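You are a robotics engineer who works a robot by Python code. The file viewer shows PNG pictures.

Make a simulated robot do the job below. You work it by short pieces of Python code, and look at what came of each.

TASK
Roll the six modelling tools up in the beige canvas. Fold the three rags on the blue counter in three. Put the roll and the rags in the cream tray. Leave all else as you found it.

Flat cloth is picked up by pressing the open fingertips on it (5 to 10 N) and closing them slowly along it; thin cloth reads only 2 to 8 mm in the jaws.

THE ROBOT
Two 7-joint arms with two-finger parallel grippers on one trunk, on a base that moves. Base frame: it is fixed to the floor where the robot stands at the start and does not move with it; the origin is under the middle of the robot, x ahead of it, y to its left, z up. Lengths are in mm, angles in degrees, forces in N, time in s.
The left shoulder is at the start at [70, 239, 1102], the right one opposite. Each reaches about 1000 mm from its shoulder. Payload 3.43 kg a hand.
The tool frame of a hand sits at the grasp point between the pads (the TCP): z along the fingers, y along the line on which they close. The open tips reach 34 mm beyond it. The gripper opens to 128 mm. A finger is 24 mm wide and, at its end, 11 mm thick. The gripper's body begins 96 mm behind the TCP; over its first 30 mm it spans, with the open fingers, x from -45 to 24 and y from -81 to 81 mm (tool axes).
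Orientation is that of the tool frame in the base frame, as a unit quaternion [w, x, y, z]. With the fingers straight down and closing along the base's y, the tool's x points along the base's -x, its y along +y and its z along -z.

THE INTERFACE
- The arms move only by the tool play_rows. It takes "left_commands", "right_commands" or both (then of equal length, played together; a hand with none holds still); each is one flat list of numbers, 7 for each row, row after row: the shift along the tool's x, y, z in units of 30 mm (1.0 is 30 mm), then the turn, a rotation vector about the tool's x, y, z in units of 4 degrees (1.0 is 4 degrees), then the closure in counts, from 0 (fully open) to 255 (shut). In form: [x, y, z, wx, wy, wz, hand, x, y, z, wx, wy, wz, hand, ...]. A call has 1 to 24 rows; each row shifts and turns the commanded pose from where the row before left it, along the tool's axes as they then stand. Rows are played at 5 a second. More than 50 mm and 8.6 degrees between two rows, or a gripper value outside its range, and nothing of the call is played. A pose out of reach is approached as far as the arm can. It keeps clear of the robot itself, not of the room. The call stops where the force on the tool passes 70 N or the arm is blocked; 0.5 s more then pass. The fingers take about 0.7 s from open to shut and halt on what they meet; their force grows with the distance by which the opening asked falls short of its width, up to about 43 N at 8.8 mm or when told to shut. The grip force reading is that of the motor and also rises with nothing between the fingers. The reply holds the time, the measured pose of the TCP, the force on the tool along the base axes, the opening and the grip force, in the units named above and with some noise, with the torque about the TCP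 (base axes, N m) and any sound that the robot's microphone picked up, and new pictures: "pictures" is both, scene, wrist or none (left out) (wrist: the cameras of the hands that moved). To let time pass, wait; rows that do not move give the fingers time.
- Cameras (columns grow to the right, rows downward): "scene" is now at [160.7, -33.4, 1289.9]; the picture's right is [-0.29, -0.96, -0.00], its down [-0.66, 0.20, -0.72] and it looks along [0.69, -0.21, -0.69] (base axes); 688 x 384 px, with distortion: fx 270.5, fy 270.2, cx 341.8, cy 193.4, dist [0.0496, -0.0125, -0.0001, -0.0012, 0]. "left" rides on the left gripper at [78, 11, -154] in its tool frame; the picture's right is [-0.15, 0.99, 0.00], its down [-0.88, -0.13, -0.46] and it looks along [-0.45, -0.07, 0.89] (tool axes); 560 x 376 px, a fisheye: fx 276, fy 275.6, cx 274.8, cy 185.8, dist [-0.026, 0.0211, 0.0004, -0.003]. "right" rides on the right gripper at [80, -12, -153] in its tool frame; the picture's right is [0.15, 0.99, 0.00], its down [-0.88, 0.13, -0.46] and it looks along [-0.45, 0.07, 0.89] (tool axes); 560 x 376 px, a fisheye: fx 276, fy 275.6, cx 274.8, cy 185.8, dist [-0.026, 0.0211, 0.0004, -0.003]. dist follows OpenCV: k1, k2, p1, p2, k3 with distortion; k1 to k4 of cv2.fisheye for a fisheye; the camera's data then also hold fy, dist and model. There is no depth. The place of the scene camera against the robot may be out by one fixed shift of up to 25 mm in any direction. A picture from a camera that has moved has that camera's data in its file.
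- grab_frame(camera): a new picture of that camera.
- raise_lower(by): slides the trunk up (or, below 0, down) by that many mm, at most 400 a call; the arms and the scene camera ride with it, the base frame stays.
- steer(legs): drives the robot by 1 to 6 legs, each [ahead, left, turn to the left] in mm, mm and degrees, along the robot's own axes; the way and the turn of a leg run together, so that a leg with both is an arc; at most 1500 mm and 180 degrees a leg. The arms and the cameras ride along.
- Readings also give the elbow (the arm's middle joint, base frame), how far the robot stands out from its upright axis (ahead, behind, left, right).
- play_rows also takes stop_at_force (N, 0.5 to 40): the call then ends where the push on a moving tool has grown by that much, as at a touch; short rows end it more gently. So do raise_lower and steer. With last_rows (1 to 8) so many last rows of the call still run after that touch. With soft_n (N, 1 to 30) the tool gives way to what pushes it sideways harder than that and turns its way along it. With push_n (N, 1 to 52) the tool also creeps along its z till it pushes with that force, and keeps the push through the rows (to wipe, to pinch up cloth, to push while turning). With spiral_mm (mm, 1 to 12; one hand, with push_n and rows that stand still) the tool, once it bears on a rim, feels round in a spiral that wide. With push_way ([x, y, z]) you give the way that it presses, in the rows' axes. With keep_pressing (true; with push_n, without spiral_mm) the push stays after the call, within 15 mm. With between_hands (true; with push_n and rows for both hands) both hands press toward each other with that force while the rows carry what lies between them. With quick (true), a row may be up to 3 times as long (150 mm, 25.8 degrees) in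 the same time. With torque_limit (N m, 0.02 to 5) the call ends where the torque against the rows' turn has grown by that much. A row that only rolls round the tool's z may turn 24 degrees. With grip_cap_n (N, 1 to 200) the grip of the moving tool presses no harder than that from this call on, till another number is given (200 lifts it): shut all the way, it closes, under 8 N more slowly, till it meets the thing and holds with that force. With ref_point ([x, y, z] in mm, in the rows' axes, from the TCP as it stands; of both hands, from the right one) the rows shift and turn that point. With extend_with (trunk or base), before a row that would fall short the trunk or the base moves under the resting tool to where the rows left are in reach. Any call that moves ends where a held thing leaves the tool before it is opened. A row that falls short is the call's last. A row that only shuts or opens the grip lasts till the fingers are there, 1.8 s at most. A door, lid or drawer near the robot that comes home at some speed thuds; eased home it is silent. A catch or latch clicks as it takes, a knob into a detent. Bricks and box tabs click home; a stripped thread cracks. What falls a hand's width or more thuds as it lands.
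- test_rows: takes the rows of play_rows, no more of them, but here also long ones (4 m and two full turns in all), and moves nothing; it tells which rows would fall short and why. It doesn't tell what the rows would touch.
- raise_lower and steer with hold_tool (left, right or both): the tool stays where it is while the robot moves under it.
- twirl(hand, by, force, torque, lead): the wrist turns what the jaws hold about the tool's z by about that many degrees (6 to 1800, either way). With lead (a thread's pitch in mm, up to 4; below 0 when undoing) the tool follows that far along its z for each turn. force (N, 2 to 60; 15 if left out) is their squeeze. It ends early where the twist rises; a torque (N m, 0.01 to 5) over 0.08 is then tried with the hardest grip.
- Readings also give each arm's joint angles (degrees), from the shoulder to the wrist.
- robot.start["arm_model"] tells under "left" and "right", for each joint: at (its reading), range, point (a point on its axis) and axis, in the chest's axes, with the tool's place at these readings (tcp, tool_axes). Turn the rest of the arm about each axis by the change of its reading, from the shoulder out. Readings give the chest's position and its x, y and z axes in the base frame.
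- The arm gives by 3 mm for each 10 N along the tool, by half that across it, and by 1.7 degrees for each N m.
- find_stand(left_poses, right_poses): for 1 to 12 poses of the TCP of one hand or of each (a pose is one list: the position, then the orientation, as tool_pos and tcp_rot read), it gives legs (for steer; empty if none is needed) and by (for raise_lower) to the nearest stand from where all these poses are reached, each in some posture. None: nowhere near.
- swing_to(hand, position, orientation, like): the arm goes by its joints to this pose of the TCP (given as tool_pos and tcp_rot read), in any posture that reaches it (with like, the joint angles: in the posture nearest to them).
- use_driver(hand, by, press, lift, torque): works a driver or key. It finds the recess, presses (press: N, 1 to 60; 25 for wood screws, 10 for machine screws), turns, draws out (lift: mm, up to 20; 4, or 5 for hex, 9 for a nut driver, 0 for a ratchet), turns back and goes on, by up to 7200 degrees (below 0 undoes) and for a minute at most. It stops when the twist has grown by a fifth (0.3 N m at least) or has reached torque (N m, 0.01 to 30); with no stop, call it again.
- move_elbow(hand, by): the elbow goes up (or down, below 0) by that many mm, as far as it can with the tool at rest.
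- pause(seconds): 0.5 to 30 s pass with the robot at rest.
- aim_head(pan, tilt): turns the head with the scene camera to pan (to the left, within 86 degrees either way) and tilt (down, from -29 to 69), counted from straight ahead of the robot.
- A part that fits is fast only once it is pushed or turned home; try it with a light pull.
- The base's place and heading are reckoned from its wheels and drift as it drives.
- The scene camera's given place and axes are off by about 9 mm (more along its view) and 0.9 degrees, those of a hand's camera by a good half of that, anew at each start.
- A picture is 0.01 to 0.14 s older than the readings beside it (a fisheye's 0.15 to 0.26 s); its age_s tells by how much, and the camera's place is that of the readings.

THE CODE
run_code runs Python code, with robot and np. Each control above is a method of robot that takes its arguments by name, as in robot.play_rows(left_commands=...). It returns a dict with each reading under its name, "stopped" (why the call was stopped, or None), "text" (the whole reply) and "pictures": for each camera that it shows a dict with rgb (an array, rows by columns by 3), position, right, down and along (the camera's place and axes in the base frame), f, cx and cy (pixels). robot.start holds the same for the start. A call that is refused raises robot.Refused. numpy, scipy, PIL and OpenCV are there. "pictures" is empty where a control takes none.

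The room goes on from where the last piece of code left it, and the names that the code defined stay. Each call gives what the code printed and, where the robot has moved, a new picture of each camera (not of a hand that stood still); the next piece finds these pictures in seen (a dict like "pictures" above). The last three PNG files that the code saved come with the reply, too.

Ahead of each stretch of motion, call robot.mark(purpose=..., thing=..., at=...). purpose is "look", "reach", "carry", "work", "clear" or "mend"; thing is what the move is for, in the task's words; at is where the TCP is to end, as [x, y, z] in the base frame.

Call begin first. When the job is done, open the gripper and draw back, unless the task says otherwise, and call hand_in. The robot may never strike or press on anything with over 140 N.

Request:
begin()

```text
The code runs in /workdir/runs/start0.
time_s: 0.0
left_tool_pos: [680.4, 7.2, 1003.5]
left_tcp_rot: [-0.001, 0.0, 1.0, 0.001]
left_force: [0.0, 0.0, 0.0]
left_ft_torque: [0.0, 0.0, 0.0]
left_opening: 127.9
left_grip_force: 0.1
left_joint angles: [101.8, 10.5, -87.5, 71.0, -80.7, 98.0, -118.6]
left_elbow: [488.0, 285.0, 1190.0]
right_tool_pos: [237.6, -659.4, 923.1]
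right_tcp_rot: [-0.002, -0.001, 1.0, 0.001]
right_force: [0.0, 0.0, 0.0]
right_ft_torque: [0.0, 0.0, 0.0]
right_opening: 127.9
right_grip_force: 0.0
right_joint angles: [89.1, 19.9, 79.6, 118.7, 85.5, 99.8, 41.0]
right_elbow: [462.0, -416.0, 1102.0]
trunk travel left (down, up): [-582.0, 358.0]
robot x, y, heading: [-1.0, 0.3, -0.2]
stands out: [730.0, 300.0, 360.0, 740.0]
chest position: [4.7, -1.7, 1101.3]
chest axes: [[1.0, 0.0, -0.0043], [0.0, 1.0, 0.0015], [0.0043, -0.0015, 1.0]]
head pan, tilt: [-16.6, 43.6]
at 0 s; pictures: scene, right, left
```

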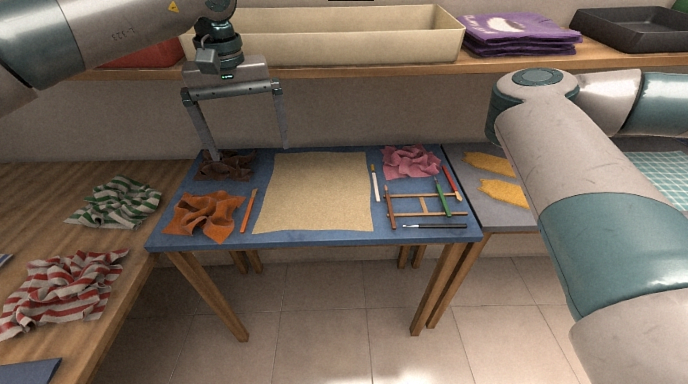

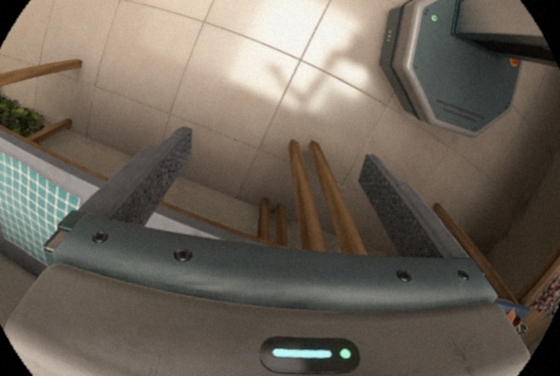

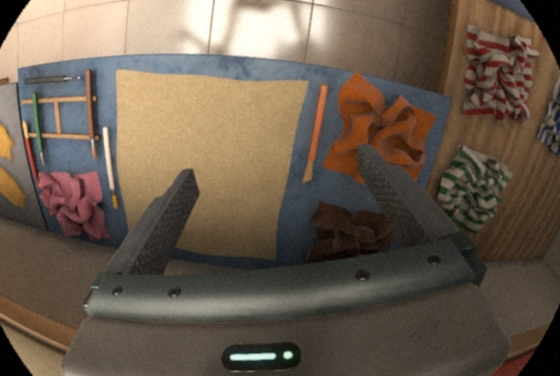

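```python
from PIL import Image
import cv2, json
print(robot.start.keys())
for k,v in robot.start['pictures'].items():
    print(k,{a:b for a,b in v.items() if a!='rgb'})
print(robot.start['arm_model'])
def save(name,img,box=None,s=1):
    im=Image.fromarray(img)
    if box: im=im.crop(box)
    if s!=1: im=im.resize((int(im.width*s),int(im.height*s)),Image.LANCZOS)
    im.save(name)
P=robot.start['pictures']
save('a.png',P['scene']['rgb'],(130,120,510,270),4)
save('b.png',P['left']['rgb'],(0,30,470,290),3)
save('c.png',P['scene']['rgb'],None,2)
```

```text
dict_keys(['stopped', 'text', 'time_s', 'left_tool_pos', 'left_tcp_rot', 'left_force', 'left_ft_torque', 'left_opening', 'left_grip_force', 'left_joint angles', 'left_elbow', 'right_tool_pos', 'right_tcp_rot', 'right_force', 'right_ft_torque', 'right_opening', 'right_grip_force', 'right_joint angles', 'right_elbow', 'trunk travel left (down, up)', 'robot x, y, heading', 'stands out', 'chest position', 'chest axes', 'head pan, tilt', 'pictures', 'arm_model'])
scene {'position': array([ 160.7,  -33.4, 1289.9]), 'right': array([-2.857e-01, -9.583e-01, -3.000e-04]), 'down': array([-0.6642,  0.1982, -0.7208]), 'along': array([ 0.6908, -0.2058, -0.6931]), 'f': 270.5, 'cx': 341.8, 'cy': 193.4, 'fy': 270.2, 'dist': array([ 0.0496, -0.0125, -0.0001, -0.0012,  0.    ]), 'model': 'radial', 'age_s': 0.046}
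right {'position': array([ 158.7, -671.2, 1076.3]), 'right': array([-0.1484,  0.9889,  0.0013]), 'down': array([0.882 , 0.1318, 0.4524]), 'along': array([ 0.4472,  0.0683, -0.8918]), 'f': 276.0, 'cx': 274.8, 'cy': 185.8, 'fy': 275.6, 'dist': array([-0.026 ,  0.0211,  0.0004, -0.003 ]), 'model': 'fisheye', 'age_s': 0.228}
left {'position': array([ 603.9,   18.1, 1158.2]), 'right': array([0.1467, 0.9892, 0.0013]), 'down': array([ 0.8809, -0.1312,  0.4549]), 'along': array([ 0.4501, -0.0656, -0.8906]), 'f': 276.0, 'cx': 274.8, 'cy': 185.8, 'fy': 275.6, 'dist': array([-0.026 ,  0.0211,  0.0004, -0.003 ]), 'model': 'fisheye', 'age_s': 0.207}
{'left': {'at': [101.77, 10.47, -87.53, 70.97, -80.65, 97.98, -118.61], 'range': [[-66.0, 170.0], [-23.0, 147.0], [-147.0, 147.0], [2.0, 144.0], [-164.0, 164.0], [-115.0, 115.0], [-172.0, 172.0]], 'point': [[65.3, 165.0, 0.4], [65.3, 241.1, 0.3], [188.9, 264.5, 26.5], [482.8, 287.1, 90.5], [561.7, 209.5, 111.4], [669.9, 10.6, 144.3], [670.4, 10.5, 89.3]], 'axis': [[0.0, -1.0, 0.0015], [-0.2081, 0.0015, 0.9781], [-0.9618, -0.1821, -0.2044], [0.2156, -0.0438, -0.9755], [-0.4731, 0.8692, -0.1436], [0.8779, 0.4788, 0.006], [-0.0076, 0.0013, 1.0]], 'slides': [False, False, False, False, False, False, False], 'tcp': [671.7, 10.3, -91.7], 'tool_axes': [[-1.0, 0.0001, -0.0076], [0.0001, 1.0, -0.0013], [0.0076, -0.0013, -1.0]]}, 'right': {'at': [89.13, 19.93, 79.55, 118.68, 85.55, 99.8, 40.97], 'range': [[-66.0, 170.0], [-23.0, 147.0], [-147.0, 147.0], [2.0, 144.0], [-164.0, 164.0], [-115.0, 115.0], [-172.0, 172.0]], 'point': [[65.3, -161.6, 0.9], [65.3, -237.7, 1.0], [186.1, -281.5, -0.2], [457.1, -413.9, 3.0], [398.8, -507.9, 23.7], [228.6, -656.0, 62.2], [228.8, -656.2, 7.2]], 'axis': [[0.0, -1.0, 0.0015], [-0.0108, -0.0015, -0.9999], [0.9401,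 -0.3408, -0.0097], [-0.0725, -0.172, -0.9824], [-0.7434, -0.6474, 0.1682], [0.6573, -0.7536, 0.0044], [0.0044, -0.002, -1.0]], 'slides': [False, False, False, False, False, False, False], 'tcp': [229.6, -656.5, -173.8], 'tool_axes': [[-1.0, -0.0022, -0.0044], [-0.0022, 1.0, -0.002], [0.0044, -0.002, -1.0]]}}
at 0 s; pictures: a.png, b.png, c.png
```

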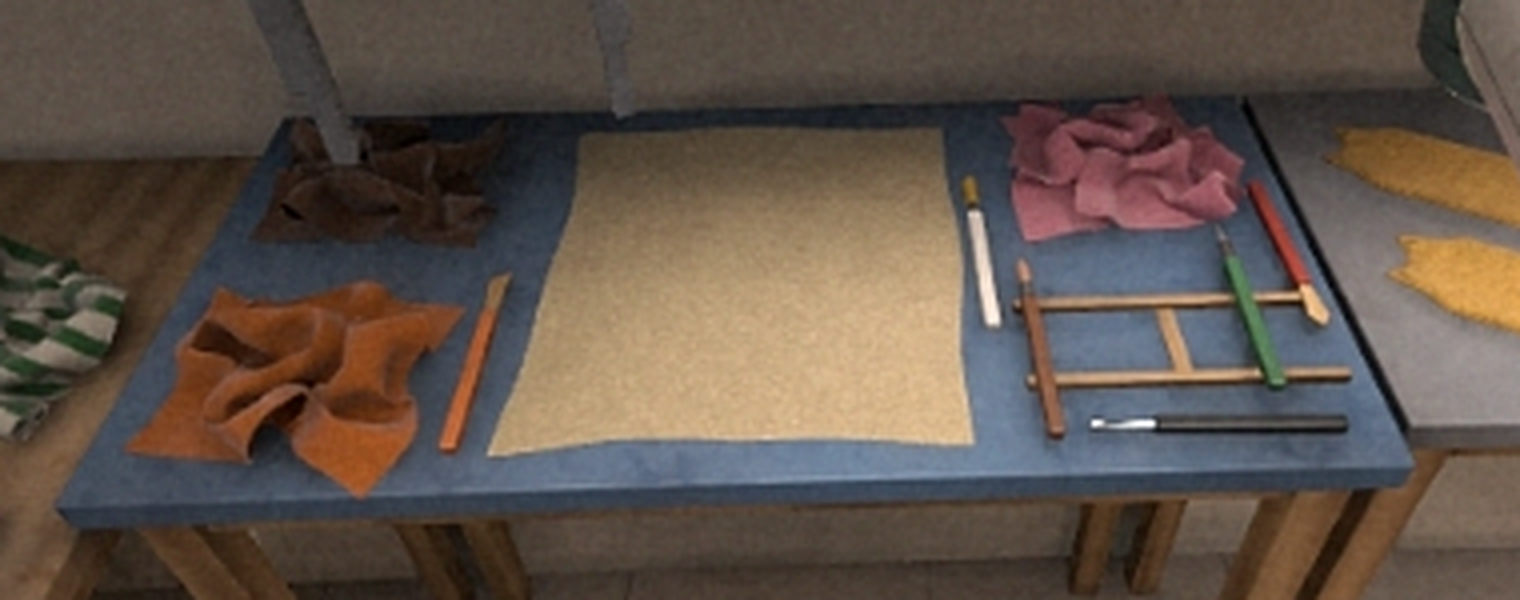

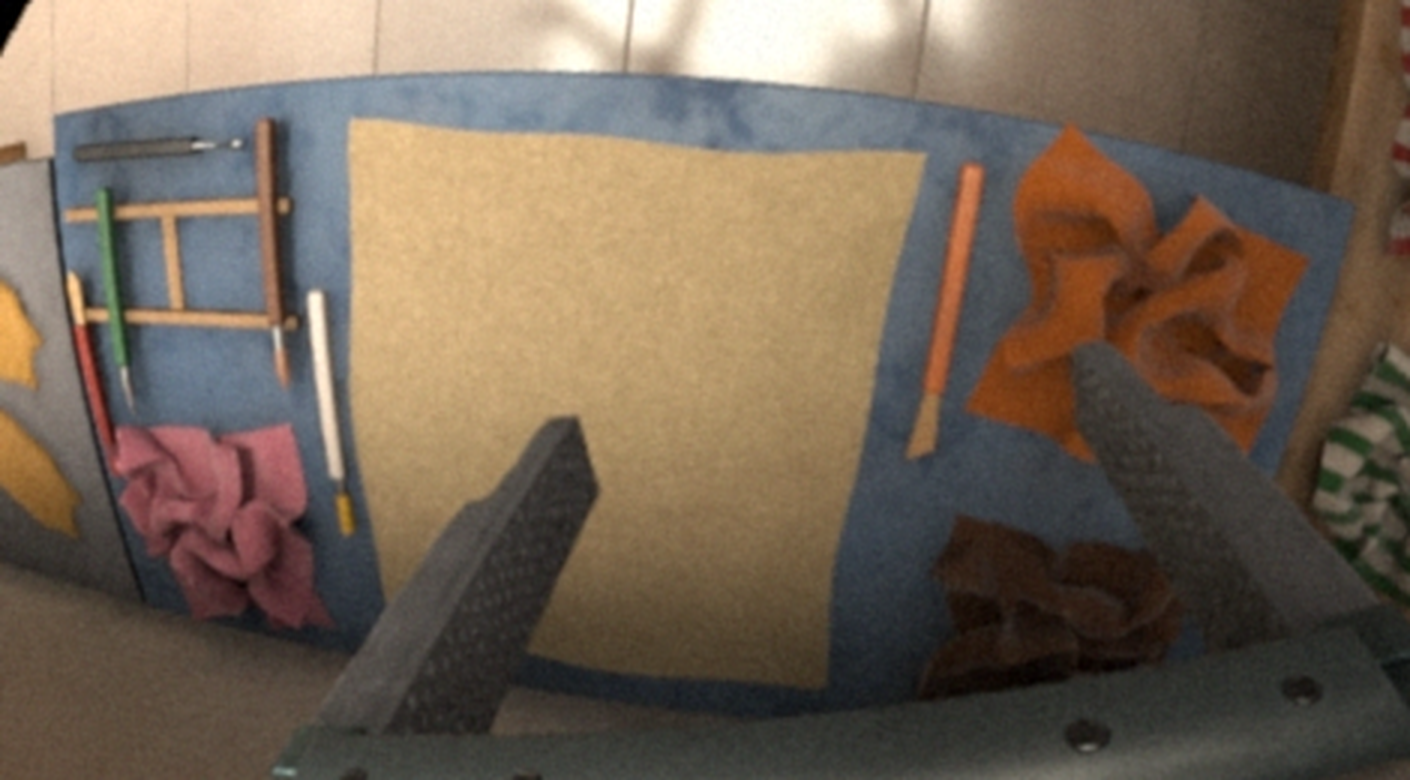

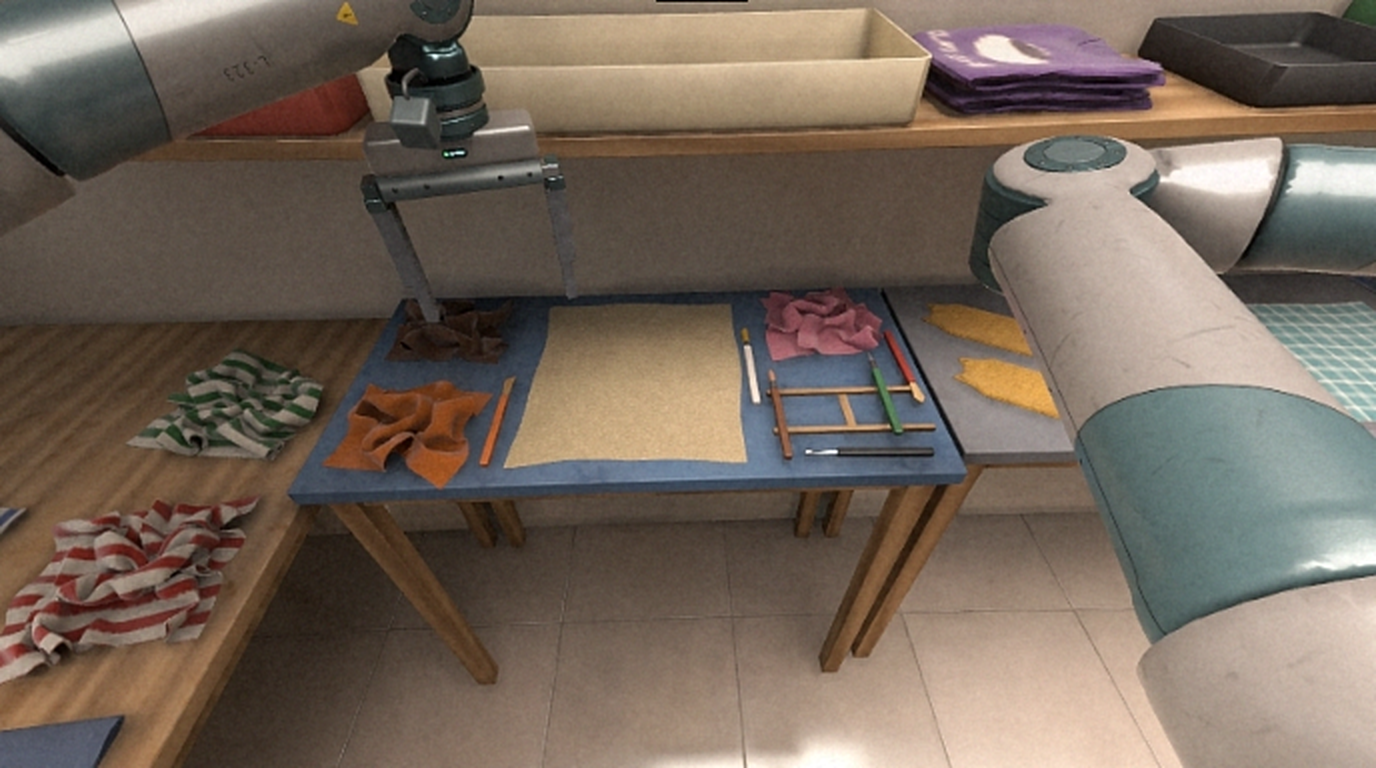

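```python
from scipy.spatial.transform import Rotation as Rot
def ray(c,uv):
    K=np.array([[c['f'],0,c['cx']],[0,c['fy'],c['cy']],[0,0,1.]])
    p=np.array(uv,float).reshape(-1,1,2)
    if c['model']=='fisheye': n=cv2.fisheye.undistortPoints(p,K,np.array(c['dist'],float).reshape(4,1))
    else: n=cv2.undistortPoints(p,K,np.array(c['dist'],float))
    n=n.reshape(-1,2)
    d=n[:,:1]*np.array(c['right'])+n[:,1:]*np.array(c['down'])+np.array(c['along'])
    d/=np.linalg.norm(d,axis=1,keepdims=True)
    return d if len(d)>1 else d[0]
def onz(c,uv,z):
    d=ray(c,uv); o=np.array(c['position'])
    if d.ndim==1: return o+d*(z-o[2])/d[2]
    return o+d*((z-o[2])/d[:,2:3])
def proj(c,X):
    X=np.array(X,float).reshape(-1,3)-np.array(c['position'])
    R=np.array([c['right'],c['down'],c['along']]); Y=X@R.T
    K=np.array([[c['f'],0,c['cx']],[0,c['fy'],c['cy']],[0,0,1.]])
    if c['model']=='fisheye':
        r=np.hypot(Y[:,0],Y[:,1])+1e-9; th=np.arctan2(r,Y[:,2]); k=c['dist']
        td=th*(1+k[0]*th**2+k[1]*th**4+k[2]*th**6+k[3]*th**8)
        return np.c_[c['f']*td*Y[:,0]/r+c['cx'],c['fy']*td*Y[:,1]/r+c['cy']]
    u,_=cv2.projectPoints(Y.reshape(-1,1,3),np.zeros(3),np.zeros(3),K,np.array(c['dist'],float))
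    return u.reshape(-1,2)
def tri(*obs):
    A=np.zeros((3,3));b=np.zeros(3);L=[]
    for c,uv in obs:
        d=ray(c,uv);o=np.array(c['position']);M=np.eye(3)-np.outer(d,d);A+=M;b+=M@o;L.append((M,o))
    X=np.linalg.solve(A,b)
    return X.round(1),[round(float(np.linalg.norm(M@(X-o))),1) for M,o in L]
S0,L0=P['scene'],P['left']
fa=lambda u,v:(130+(u+.5)/4-.5,120+(v+.5)/4-.5)
fb=lambda u,v:((u+.5)/3-.5,30+(v+.5)/3-.5)
pts={'cNL':((488,457),(927,153)),'cNR':((975,443),(351,118)),'cFL':((580,134),(828,688)),'tNL':((57,508),(1355,203)),'tNR':((1412,468),(55,115)),
'or_near':((447,449),(972,166)),'or_far':((503,275),(920,457)),'wh_near':((993,325),(316,291)),'wh_far':((968,177),(348,532)),'blk_tip':((1092,425),(242,143)),'blk_end':((1347,423),(76,153)),'br_near':((1055,433),(266,121)),'br_far':((1021,258),(286,388)),'gr_near':((1276,383),(104,189)),'orag':((360,497),(1073,122)),'orag2':((463,307),(968,410)),'orag3':((125,449),(1310,260))}
for k,(a,b) in pts.items(): print(k,tri((S0,fa(*a)),(L0,fb(*b))))
```

```text
cNL (array([649.7,  66.2, 719.9]), [0.6, 0.6])
cNR (array([ 561.5, -240.6,  732.2]), [2.5, 2.5])
cFL (array([994.4, -34.7, 723.1]), [3.0, 3.0])
tNL (array([692.9, 328. , 716.3]), [4.8, 4.8])
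tNR (array([ 466.8, -499.9,  730.1]), [2.8, 2.8])
or_near (array([658.5,  89.1, 726.3]), [1.5, 1.5])
or_far (array([825.3,  44.2, 721. ]), [1.8, 1.8])
wh_near (array([ 652.5, -289.8,  740.2]), [3.5, 3.5])
wh_far (array([ 810.6, -330.4,  746.5]), [2.4, 2.4])
blk_tip (array([ 550.8, -318.4,  737.3]), [3.4, 3.4])
blk_end (array([ 503.8, -475. ,  739.3]), [2.2, 2.2])
br_near (array([ 545.4, -288.8,  746.5]), [3.9, 3.9])
br_far (array([ 704.5, -332.1,  748.5]), [2.9, 2.9])
gr_near (array([ 539.3, -442.2,  750. ]), [1.9, 1.9])
orag (array([639.8, 145.2, 721.2]), [0.8, 0.8])
orag2 (array([800.4,  75.3, 718.5]), [1.8, 1.8])
orag3 (array([727.5, 293.4, 719.3]), [3.5, 3.5])
at 0 s; pictures: none, as the robot has not moved
```

```python
save('a.png',P['left']['rgb'],(0,200,560,376),2.5)
save('b.png',P['scene']['rgb'],(80,0,600,110),3)
save('c.png',P['right']['rgb'],None,2)
```

```text
at 0 s; pictures: a.png, b.png, c.png
```

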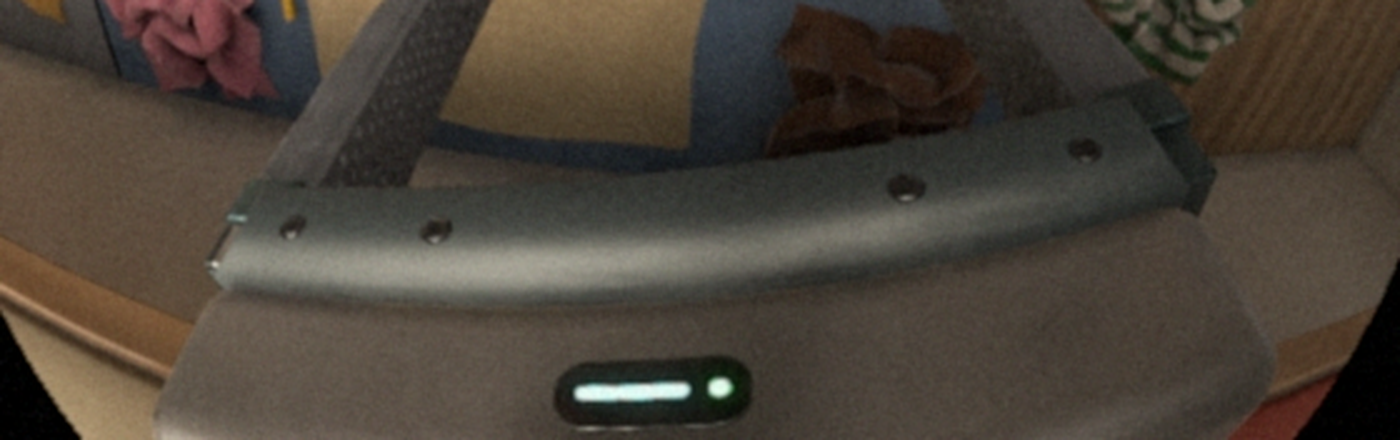

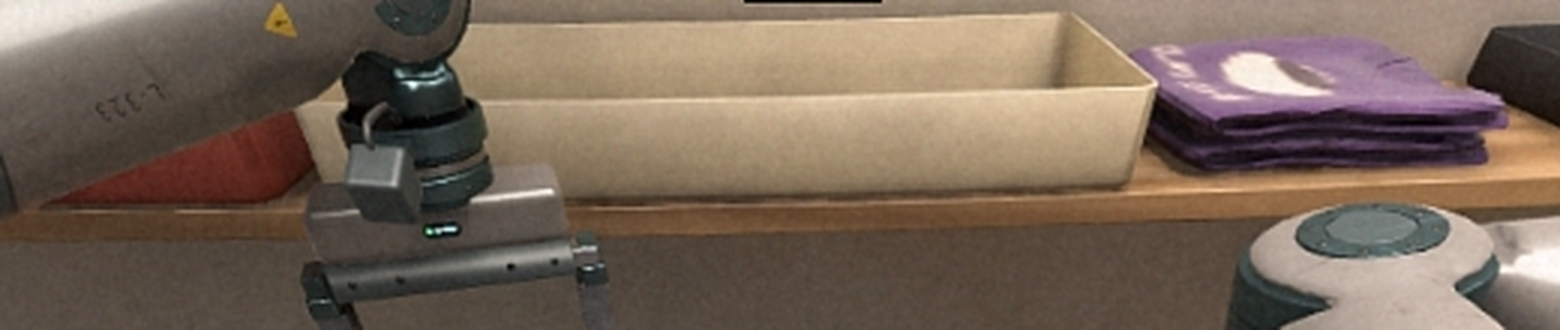

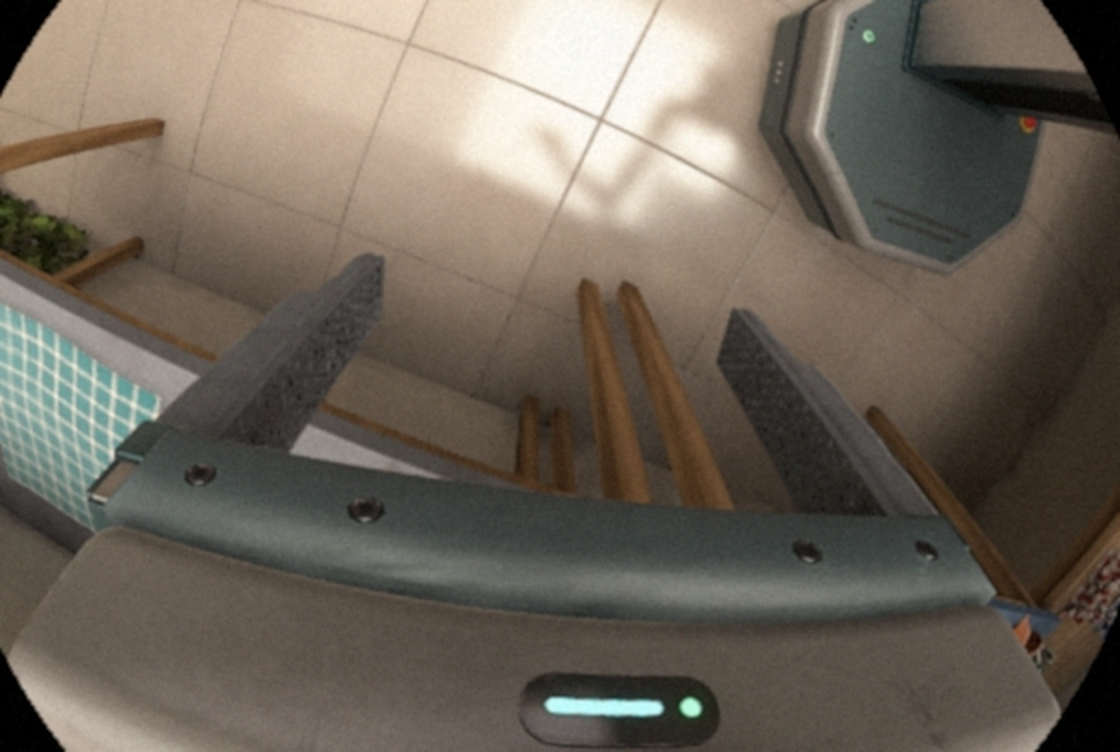

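```python
th=np.radians(-15.6)
nx=np.array([np.cos(th),np.sin(th),0]); ny=np.array([-np.sin(th),np.cos(th),0])
def C(X): X=np.array(X); return np.array([X@nx,X@ny,X[...,2]]).T.round(1)
def line2d(c,uv):
    o=C(c['position']); d=ray(c,uv); d=np.array([d@nx,d@ny,d[2]]); return o,d
def inter(a,b):
    (o1,d1),(o2,d2)=a,b
    t=np.linalg.solve(np.array([[d1[0],-d2[0]],[d1[2],-d2[2]]]),[o2[0]-o1[0],o2[2]-o1[2]])
    return (o1+t[0]*d1).round(0),(o2+t[1]*d2).round(0)
f1=lambda u,v:(u/2.5,200+v/2.5); f2=lambda u,v:(80+u/3,v/3)
for l in [(0,283),(160,380),(1275,395)]:
    print('top',inter(line2d(L0,f1(*l)),line2d(S0,f2(900,200))))
for l in [(0,240),(195,330),(1270,350)]:
    print('bot',inter(line2d(L0,f1(*l)),line2d(S0,f2(900,231))))
for k,(a,b) in pts.items(): print(k,C(onz(S0,fa(*a),725)),C(onz(L0,fb(*b),725)))
print('back',C(onz(S0,fa(285,118),725)),C(onz(S0,fa(1243,98),725)))
print('base front', [C(onz(P['right'],(u/2,v/2),0)) for u,v in [(760,125),(810,230),(945,275)]])
print('left table',[C(onz(S0,(u/2,v/2),725)) for u,v in [(165,768),(300,510)]])
```

```text
top (array([1212., -555.,  928.]), array([1212., -148.,  928.]))
top (array([-324.,  818., 1458.]), array([-324.,   85., 1458.]))
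top (array([ -399., -1123.,  1484.]), array([-399.,   97., 1484.]))
bot (array([ 948., -279.,  992.]), array([ 948., -111.,  992.]))
bot (array([955., -82., 989.]), array([ 955., -112.,  989.]))
bot (array([968., 727., 984.]), array([ 968., -114.,  984.]))
cNL [603.8 237.1 725. ] [607.8 237.2 725. ]
cNR [609.  -79.8 725. ] [607.3 -87.8 725. ]
cFL [961.7 235.4 725. ] [967.6 231.4 725. ]
tNL [571.4 488.7 725. ] [578.6 501.7 725. ]
tNR [ 585.1 -356.5  725. ] [ 585.5 -366.3  725. ]
or_near [611. 265. 725.] [610.9 261.7 725. ]
or_far [778.  264.4 725. ] [781.9 262.1 725. ]
wh_near [ 717.7 -104.1  725. ] [ 713.5 -117.8  725. ]
wh_far [ 894.1 -102.9  725. ] [ 887.4 -117.5  725. ]
blk_tip [ 622.9 -159.5  725. ] [ 619.1 -172.5  725. ]
blk_end [ 622.4 -328.5  725. ] [ 615.4 -342.2  725. ]
br_near [ 616.5 -133.7  725. ] [ 606.4 -152.3  725. ]
br_far [ 790.6 -134.3  725. ] [ 781.2 -151.5  725. ]
gr_near [ 658.3 -292.6  725. ] [ 643.2 -311.8  725. ]
orag [574.4 309.1 725. ] [576.9 311.6 725. ]
orag2 [743.5 286.3 725. ] [748.7 284.5 725. ]
orag3 [616.2 469.2 725. ] [620.9 478.6 725. ]
back [988.3 499.6 725. ] [1006.9 -367.1  725. ]
base front [array([ 158.7, -222.7,    0. ]), array([294.8, -11. ,   0. ]), array([191.2, 398.6,   0. ])]
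left table [array([292.6, 447.5, 725. ]), array([546.7, 462.4, 725. ])]
at 0 s; pictures: none, as the robot has not moved
```

```python
save('a.png',P['scene']['rgb'],(500,0,688,80),7)
def onx(c,uv,x):
    o,d=line2d(c,uv); return (o+d*(x-o[0])/d[0]).round(0)
b=onx(S0,(563,27),1005); print('shelf back',b)
for uv in [f2(900,200),f2(1500,178),f2(600,207)]: print('front',C(onz(S0,uv,b[2])))
print('tray bottom corner',C(onz(S0,f2(1128,186),b[2])))
q=C(onz(S0,f2(1128,186),b[2]))
r=onx(S0,f2(1152,86),q[0]-8); print('rim',r, C(onz(S0,f2(1068,14),r[2])),C(onz(S0,f2(298,106),r[2])))
```

```text
shelf back [1005. -599. 1091.]
front [ 740.4  -76.6 1091. ]
front [ 757.9 -487.3 1091. ]
front [ 729.9  123.9 1091. ]
tray bottom corner [ 759.9 -236.5 1091. ]
rim [ 752. -230. 1152.] [ 976.3 -236.3 1152. ] [ 711.6  285.5 1152. ]
at 0 s; pictures: a.png
```

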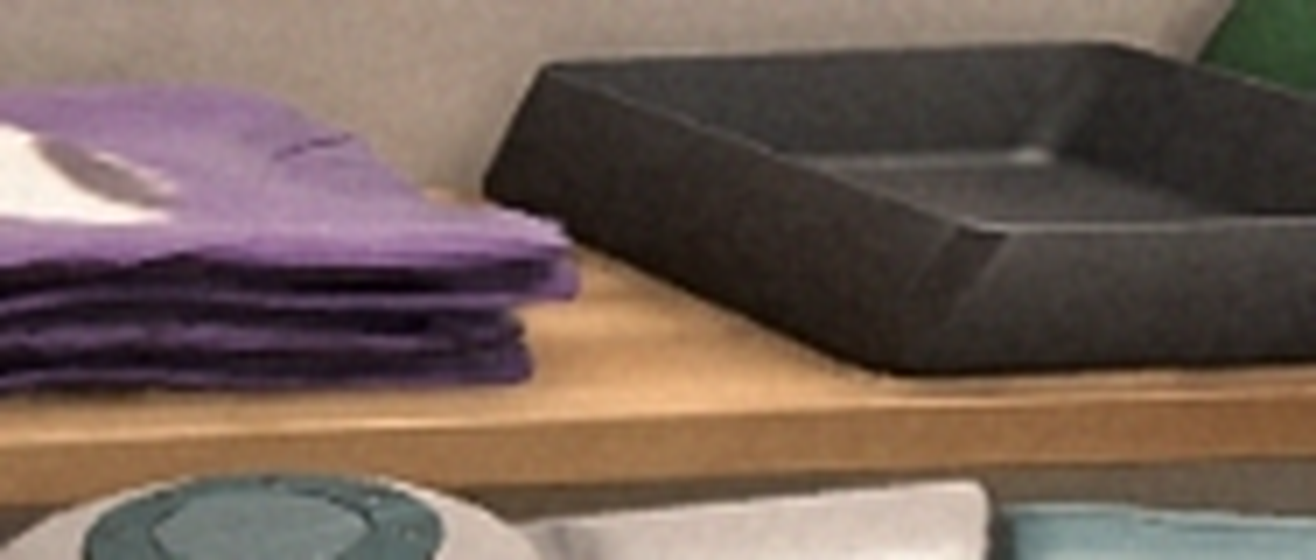

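```python
def B(p): return p[0]*nx+p[1]*ny+np.array([0,0,p[2]])
robot.mark(purpose='reach',thing='modelling tools',at=[680,7,1003])
r=robot.steer(legs=[[180,50,-15.4]],hold_tool='left')
print(r['text'])
r=robot.aim_head(pan=0,tilt=44)
print(r['text'])
S1=r['pictures']['scene']
save('a.png',S1['rgb'],None,2)
```

```text
time_s: 4.4
left_tool_pos: [678.4, 5.7, 1004.3]
left_tcp_rot: [0.003, 0.002, 1.0, 0.002]
left_force: [-0.6, 0.1, 0.2]
left_ft_torque: [-0.01, -0.11, 0.0]
left_opening: 127.9
left_grip_force: 0.0
left_joint angles: [104.9, 33.2, -84.8, 119.7, -73.0, 95.4, -76.8]
left_elbow: [720.0, 340.0, 1202.0]
right_tool_pos: [235.3, -673.4, 923.5]
right_tcp_rot: [-0.003, 0.135, 0.991, 0.001]
right_force: [0.3, 0.1, -0.1]
right_ft_torque: [0.0, 0.05, 0.0]
right_opening: 127.9
right_grip_force: 0.0
right_joint angles: [89.1, 19.9, 79.6, 118.5, 85.5, 99.8, 41.1]
right_elbow: [517.0, -499.0, 1102.0]
trunk travel left (down, up): [-582.0, 358.0]
robot x, y, heading: [184.2, 24.7, -15.5]
stands out: [540.0, 300.0, 520.0, 740.0]
chest position: [187.2, 23.2, 1101.7]
chest axes: [[0.9633, -0.2684, -0.0036], [0.2684, 0.9633, 0.0008], [0.0033, -0.0018, 1.0]]
head pan, tilt: [-16.6, 43.6]
time_s: 5.6
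left_tool_pos: [678.6, 5.7, 1004.0]
left_tcp_rot: [0.003, 0.002, 1.0, 0.002]
left_force: [-0.9, 0.4, 0.0]
left_ft_torque: [-0.07, -0.17, 0.01]
left_opening: 127.9
left_grip_force: 0.0
left_joint angles: [104.9, 33.2, -84.8, 119.7, -73.0, 95.4, -76.9]
left_elbow: [720.0, 340.0, 1201.0]
right_tool_pos: [235.5, -673.5, 923.3]
right_tcp_rot: [-0.003, 0.134, 0.991, 0.001]
right_force: [0.4, -0.1, 0.0]
right_ft_torque: [0.01, 0.07, 0.0]
right_opening: 127.9
right_grip_force: 0.0
right_joint angles: [89.0, 19.9, 79.6, 118.5, 85.6, 99.8, 41.1]
right_elbow: [517.0, -499.0, 1101.0]
trunk travel left (down, up): [-582.0, 358.0]
robot x, y, heading: [184.1, 24.7, -15.5]
stands out: [540.0, 300.0, 520.0, 740.0]
chest position: [187.2, 23.1, 1101.7]
chest axes: [[0.9633, -0.2684, -0.0038], [0.2684, 0.9633, 0.0009], [0.0034, -0.0019, 1.0]]
head pan, tilt: [0.0, 44.0]
at 6 s; pictures: scene, right, a.png
```

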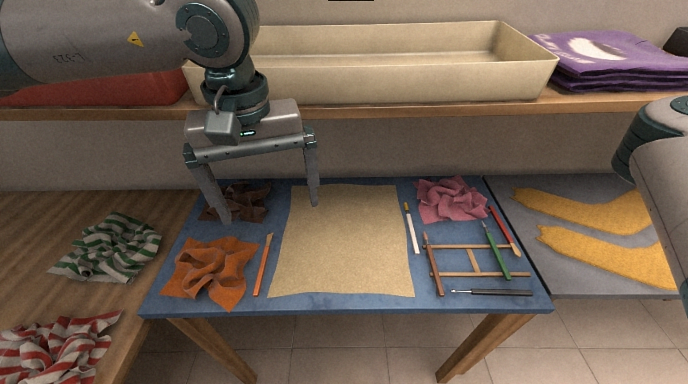

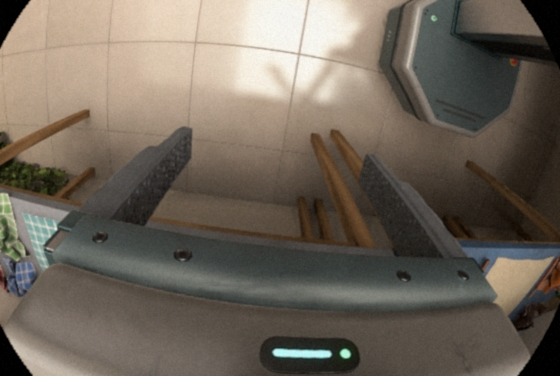

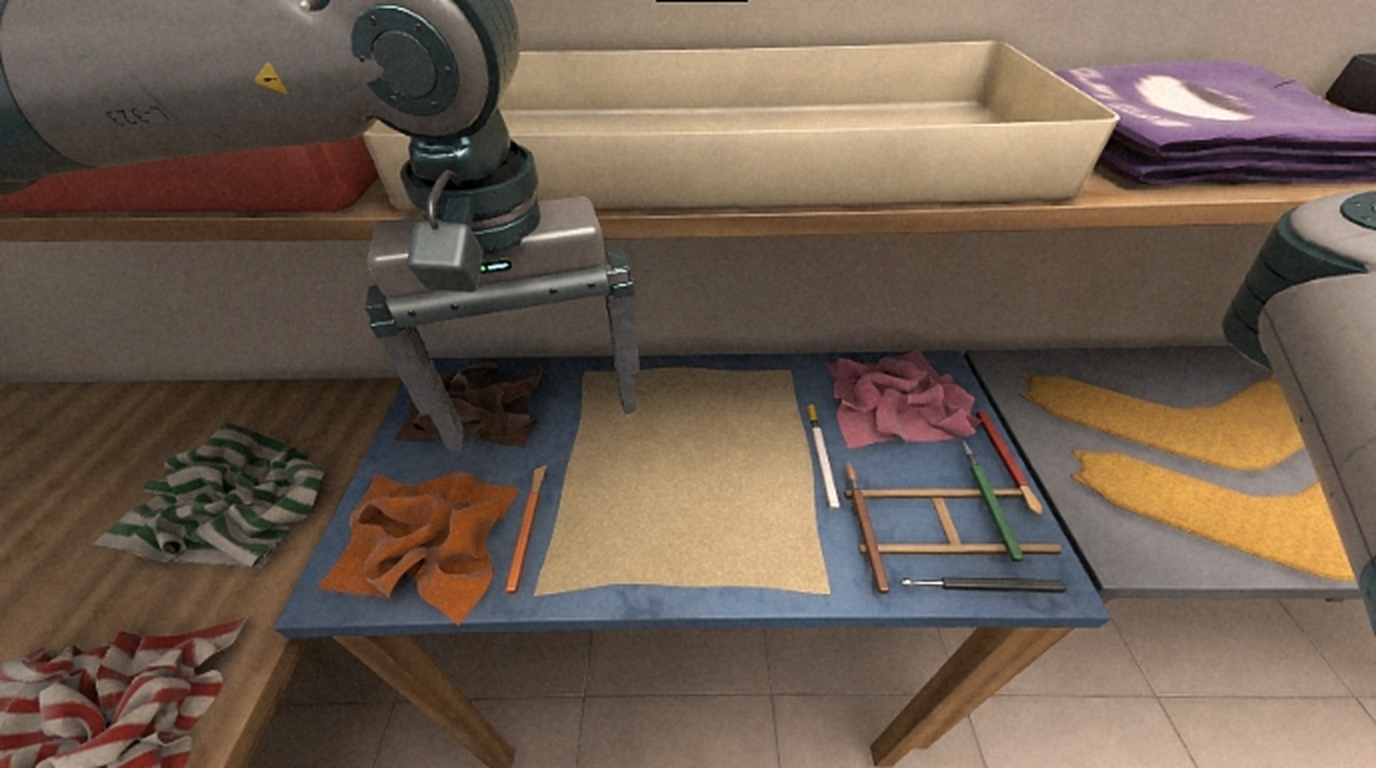

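```python
h=lambda u,v:((u+.5)/2-.5,(v+.5)/2-.5)
for k,a,b in [('rimNR',f2(1157,84),h(1118,118)),('rimFR',f2(1068,13),h(997,41)),('botNR',f2(1128,186),h(1075,197)),('rimNL',f2(296,106),h(363,134)),
 ('cNL',fa(488,457),h(535,596)),('cNR',fa(975,443),h(830,594)),('cFL',fa(580,134),h(584,373)),('cFR',fa(942,128),h(792,370)),('tNL',fa(57,508),h(275,627)),('tNR',fa(1412,468),h(1110,618)),('tFR',fa(1243,98),h(964,351))]:
    X,e=tri((S0,a),(S1,b)); print(k,C(X),e)
print('top',inter(line2d(S1,h(850,208)),line2d(S0,f2(900,200))))
print('bot',inter(line2d(S1,h(850,230)),line2d(S0,f2(900,231))))
print(C(S1['position']))
```

```text
rimNR [ 742.3 -228.9 1154.7] [0.8, 0.8]
rimFR [ 947.3 -227.3 1157.1] [0.4, 0.4]
botNR [ 745.3 -230.5 1096. ] [0.1, 0.1]
rimNL [ 750.   305.4 1142.2] [0.4, 0.4]
cNL [584.6 225.7 750.2] [1.3, 1.3]
cNR [583.8 -74.4 756.7] [0.4, 0.4]
cFL [894.4 215.1 773.1] [1.4, 1.4]
cFR [905.3 -79.9 768.4] [1.0, 1.0]
tNL [565.  479.8 733.8] [1.1, 1.1]
tNR [ 564.5 -338.9  753.5] [0.8, 0.8]
tFR [ 960.8 -346.7  756.3] [0.5, 0.5]
top (array([ 747.,  -60., 1089.]), array([ 747.,  -78., 1089.]))
bot (array([ 757.,  -67., 1065.]), array([ 757.,  -81., 1065.]))
[ 334.2   72.5 1289.8]
at 6 s; pictures: none, as the robot has not moved
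```

```python
from scipy.interpolate import PchipInterpolator
from scipy.spatial.transform import Slerp
RC=Rot.from_matrix(np.array([nx,ny,[0,0,1]]).T)   # counter frame -> base frame
R0=Rot.from_matrix(np.array([[-1,0,0],[0,1,0],[0,0,-1.]]))
def O(tilt=0,yaw=0,side=0,pre=0):
    # pre: lean about the closing axis (fingers ahead), then yaw, then tilt about y (fingers ahead), then side (fingers to the left)
    return Rot.from_euler('x',side,degrees=True)*Rot.from_euler('y',-tilt,degrees=True)*Rot.from_euler('z',yaw,degrees=True)*Rot.from_euler('y',-pre,degrees=True)*R0
ST={'r':r}; CMD={}; GR={'left':0,'right':0}
def meas(hd,r=None):
    r=r or ST['r']; q=r[hd+'_tcp_rot']
    return RC.inv().apply(np.array(r[hd+'_tool_pos'],float)), RC.inv()*Rot.from_quat([q[1],q[2],q[3],q[0]])
def tip(hd):
    p,R=meas(hd); return p+R.apply([0,0,34])
def cnt(w): return float(np.clip(255*(1-w/128),0,255))
def rep(r=None):
    r=r or ST['r']
    print('t',r['time_s'],'stopped:',r['stopped'])
    for hd in ('left','right'):
        p,R=meas(hd,r)
        print(' ',hd,'tip',(p+R.apply([0,0,34])).round(1),'z',R.apply([0,0,1]).round(2),'y',R.apply([0,1,0]).round(2),'F',C(r[hd+'_force']),'open',r[hd+'_opening'],'gf',r[hd+'_grip_force'],'elb',C(r[hd+'_elbow']).round(0),'q',np.round(r[hd+'_joint angles']).astype(int).tolist())
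    ex=[l for l in r['text'].split('\n') if not l.startswith(('time_s','left_','right_','trunk tr','robot x','stands out','chest ','head pan'))]
    if ex: print('  >>',ex)
def samples(hd,W,v=42,w=7.5,n=None,ease=True):
    # W: waypoints (tip position, Rotation or None, opening mm or None); returns the rows' poses
    p,R=meas(hd); ps=[p+R.apply([0,0,34])]; Rs=[R]; gs=[GR[hd]]
    for a in W:
        ps.append(np.array(a[0],float)); Rs.append(a[1] if len(a)>1 and a[1] is not None else Rs[-1])
        gs.append(cnt(a[2]) if len(a)>2 and a[2] is not None else gs[-1])
    T=[0]
    for i in range(1,len(ps)):
        vv=W[i-1][3] if len(W[i-1])>3 else v
        T.append(T[-1]+max(np.linalg.norm(ps[i]-ps[i-1])/vv,np.degrees((Rs[i]*Rs[i-1].inv()).magnitude())/w,0.3))
    T=np.array(T); f=PchipInterpolator(T,np.array(ps)); sl=Slerp(T,Rot.concatenate(Rs))
    N=n or int(np.ceil(T[-1]+(1 if ease else 0)))
    while True:
        u=np.ones(N)
        if ease and N>=3: u[0]=.55;u[-1]=.45
        t=np.clip(np.cumsum(u)/u.sum()*T[-1],0,T[-1])
        out=[(f(x)-sl(x).apply([0,0,34]),sl(x),float(np.interp(x,T,gs))) for x in t]
        rw=torows(p,R,out)
        if (np.linalg.norm(rw[:,:3],axis=1).max()*30<=49 and np.linalg.norm(rw[:,3:6],axis=1).max()*4<=8.45): return out
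        N+=1
def torows(p,R,S):
    rows=[]
    for q,Q,g in S:
        rows.append(np.r_[R.inv().apply(q-p)/30,np.degrees((R.inv()*Q).as_rotvec())/4,g]); p,R=q,Q
    return np.array(rows)
def plan(left=None,right=None,**k):
    Ws={hd:W for hd,W in (('left',left),('right',right)) if W}
    S={hd:samples(hd,W,**k) for hd,W in Ws.items()}
    while len({len(s) for s in S.values()})>1:
        k['n']=max(len(s) for s in S.values()); S={hd:samples(hd,W,**k) for hd,W in Ws.items()}
    return {hd:torows(*meas(hd),s) for hd,s in S.items()}
def play(RW,**kw):
    N=len(next(iter(RW.values()))); parts=np.array_split(np.arange(N),int(np.ceil(N/24)))
    for ix in parts:
        r=robot.play_rows(**{hd+'_commands':[float(x) for x in rw[ix].ravel()] for hd,rw in RW.items()},**kw)
        ST['r']=r
        for hd,rw in RW.items(): GR[hd]=float(rw[ix][-1,6])
        if r['stopped']: print('STOP',r['stopped']); break
    return r
def go(left=None,right=None,v=42,w=7.5,n=None,ease=True,**kw):
    return play(plan(left,right,v=v,w=w,n=n,ease=ease),**kw)
def test(left=None,right=None,**k):
    RW=plan(left,right,**k); N=len(next(iter(RW.values())))
    t=robot.test_rows(**{hd+'_commands':[float(x) for x in rw[:24].ravel()] for hd,rw in RW.items()})
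    print(N,'rows;',t['text'][:600])
def grip(left=None,right=None,n=1,**kw):
    RW={}
    for hd,wd in (('left',left),('right',right)):
        if wd is not None:
            rw=np.zeros((n,7)); rw[:,6]=np.linspace(GR[hd],cnt(wd),n+1)[1:]; RW[hd]=rw
    return play(RW,**kw)
def mark(purpose,thing,p): robot.mark(purpose=purpose,thing=thing,at=[float(round(x)) for x in B(np.array(p,float)+[0,0,34])])
def shot(cam): return robot.grab_frame(camera=cam)['pictures'][cam]
from PIL import ImageDraw
def ortho(c,x0,x1,y0,y1,z,s=2,grid=50,name=None,gain=1.0):
    xs=np.arange(x1,x0,-1/s); ys=np.arange(y1,y0,-1/s)
    X,Y=np.meshgrid(xs,ys,indexing='ij')
    Pw=X.reshape(-1,1)*nx+Y.reshape(-1,1)*ny+[0,0,z]
    uv=proj(c,Pw).reshape(len(xs),len(ys),2).astype(np.float32)
    im=cv2.remap(c['rgb'],uv[...,0],uv[...,1],cv2.INTER_CUBIC)
    im=Image.fromarray(np.clip(im.astype(float)*gain,0,255).astype(np.uint8)); d=ImageDraw.Draw(im,'RGBA')
    if grid:
        for x in range(int(np.ceil(x0/grid))*grid,int(x1),grid):
            d.line([(0,(x1-x)*s),(im.width,(x1-x)*s)],fill=(255,255,255,60)); d.text((2,(x1-x)*s),str(x),fill=(255,255,0,255))
        for y in range(int(np.ceil(y0/grid))*grid,int(y1),grid):
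            d.line([((y1-y)*s,0),((y1-y)*s,im.height)],fill=(255,255,255,60)); d.text(((y1-y)*s+2,2),str(y),fill=(255,255,0,255))
    if name: im.save(name)
    return im
ortho(S1,550,1030,-400,520,725,1.6,name='a.png');ortho(L0,550,1030,-400,520,725,1.6,name='b.png')
rep()
```

```text
t 5.6 stopped: None
  left tip [652.2 188.2 970. ] z [ 0.    0.01 -1.  ] y [-0.27  0.96  0.  ] F [-1.   0.1  0. ] open 127.9 gf 0.0 elb [ 602.  521. 1201.] q [105, 33, -85, 120, -73, 95, -77]
  right tip [ 407.7 -585.3  889.3] z [-0.01  0.   -1.  ] y [-0.  1.  0.] F [0.4 0.  0. ] open 127.9 gf 0.0 elb [ 632. -342. 1101.] q [89, 20, 80, 118, 86, 100, 41]
at 6 s; pictures: a.png, b.png
```

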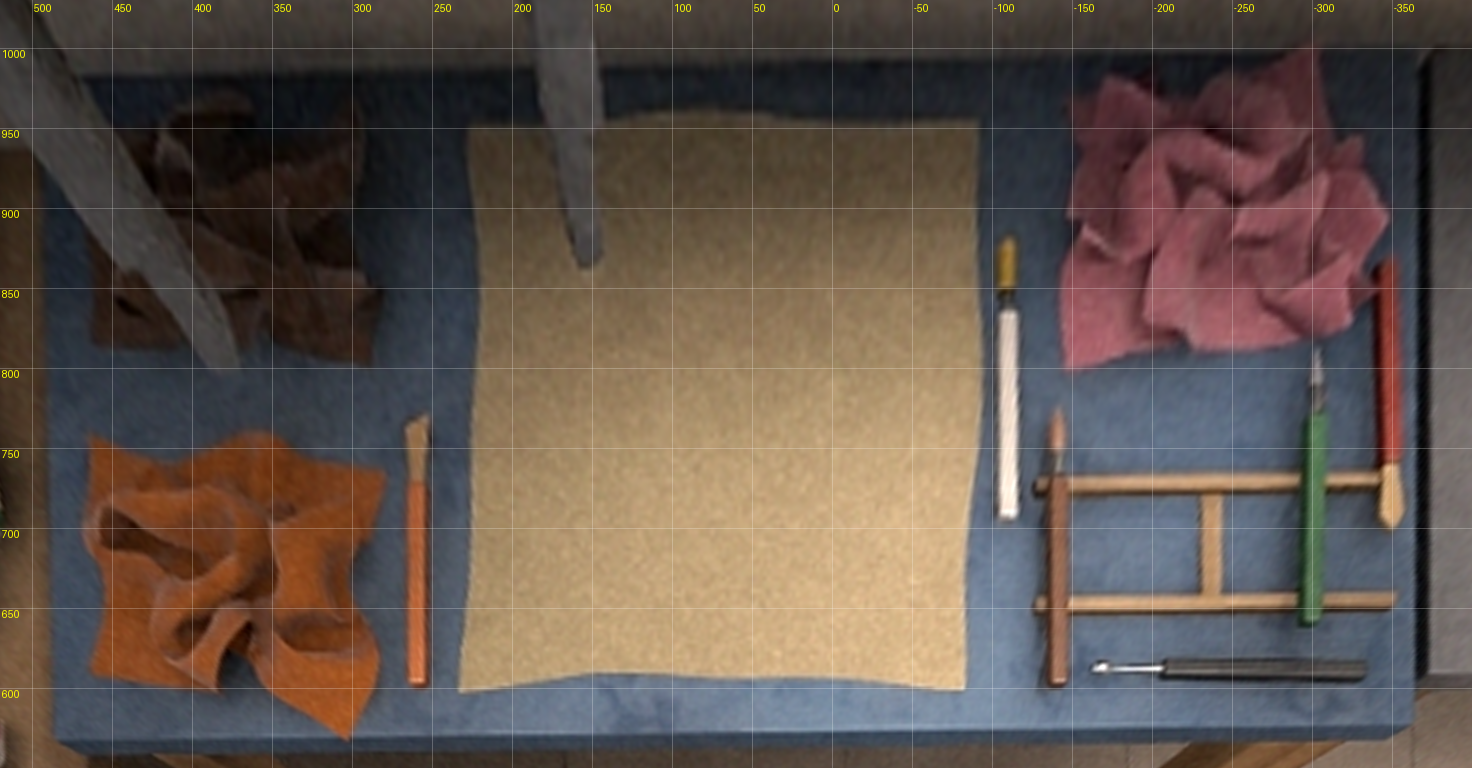

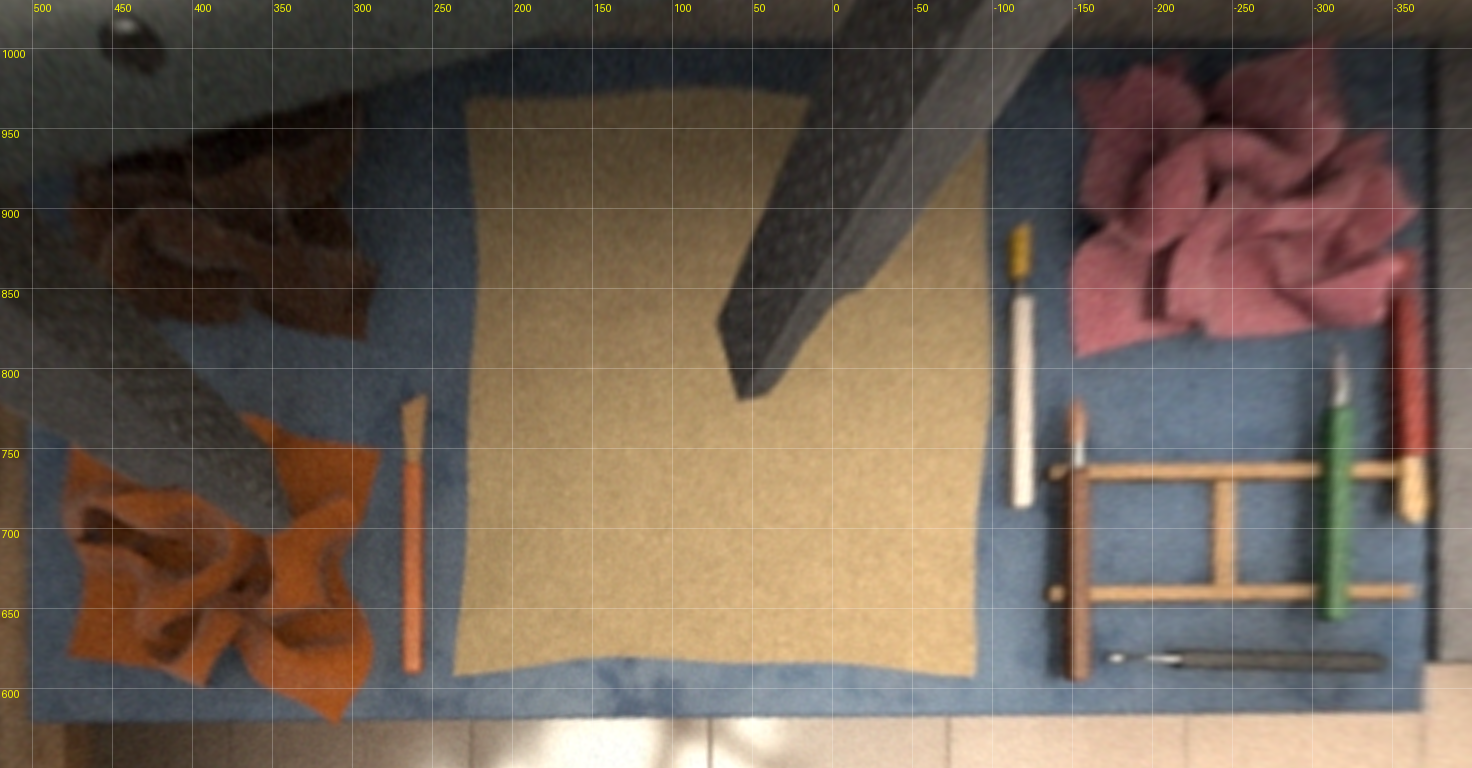

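```python
mark('reach','modelling tools',(680,262,790))
go(left=[((682,262,795),O(pre=10),40)],right=[((540,-400,880),O(yaw=50),70),((617,-268,800),O(yaw=90),32)])
rep()
L1=shot('left');R1=shot('right')
ortho(L1,560,820,160,380,731,3,20,'a.png');ortho(R1,560,900,-380,-60,731,3,20,'b.png')
```

```text
t 9.1 stopped: None
  left tip [674.8 247.7 831.6] z [ 0.14  0.01 -0.99] y [-0.05  1.   -0.  ] F [-0.6  0.7 -0.1] open 58.1 gf 0.0 elb [ 578.  579. 1113.] q [92, 42, -93, 129, -98, 88, -91]
  right tip [ 579.8 -332.7  854.7] z [-0.  0. -1.] y [-0.94  0.35  0.  ] F [ 0.2 -0.2  0.4] open 49.1 gf 0.0 elb [ 634.  -23. 1004.] q [74, -23, 68, 133, 90, 112, 4]
  >> ["right hand out of reach, approached as far as the arm can: row 10 (row 10: the arm would meet the robot's body; short by 10.0 mm and 2.0 degrees)", "left joints allow a turn about the tool's z of: [80.0, -260.0]", "right joints allow a turn about the tool's z of: [160.0, -170.0]"]
at 9 s; pictures: scene, right, left, a.png, b.png
```

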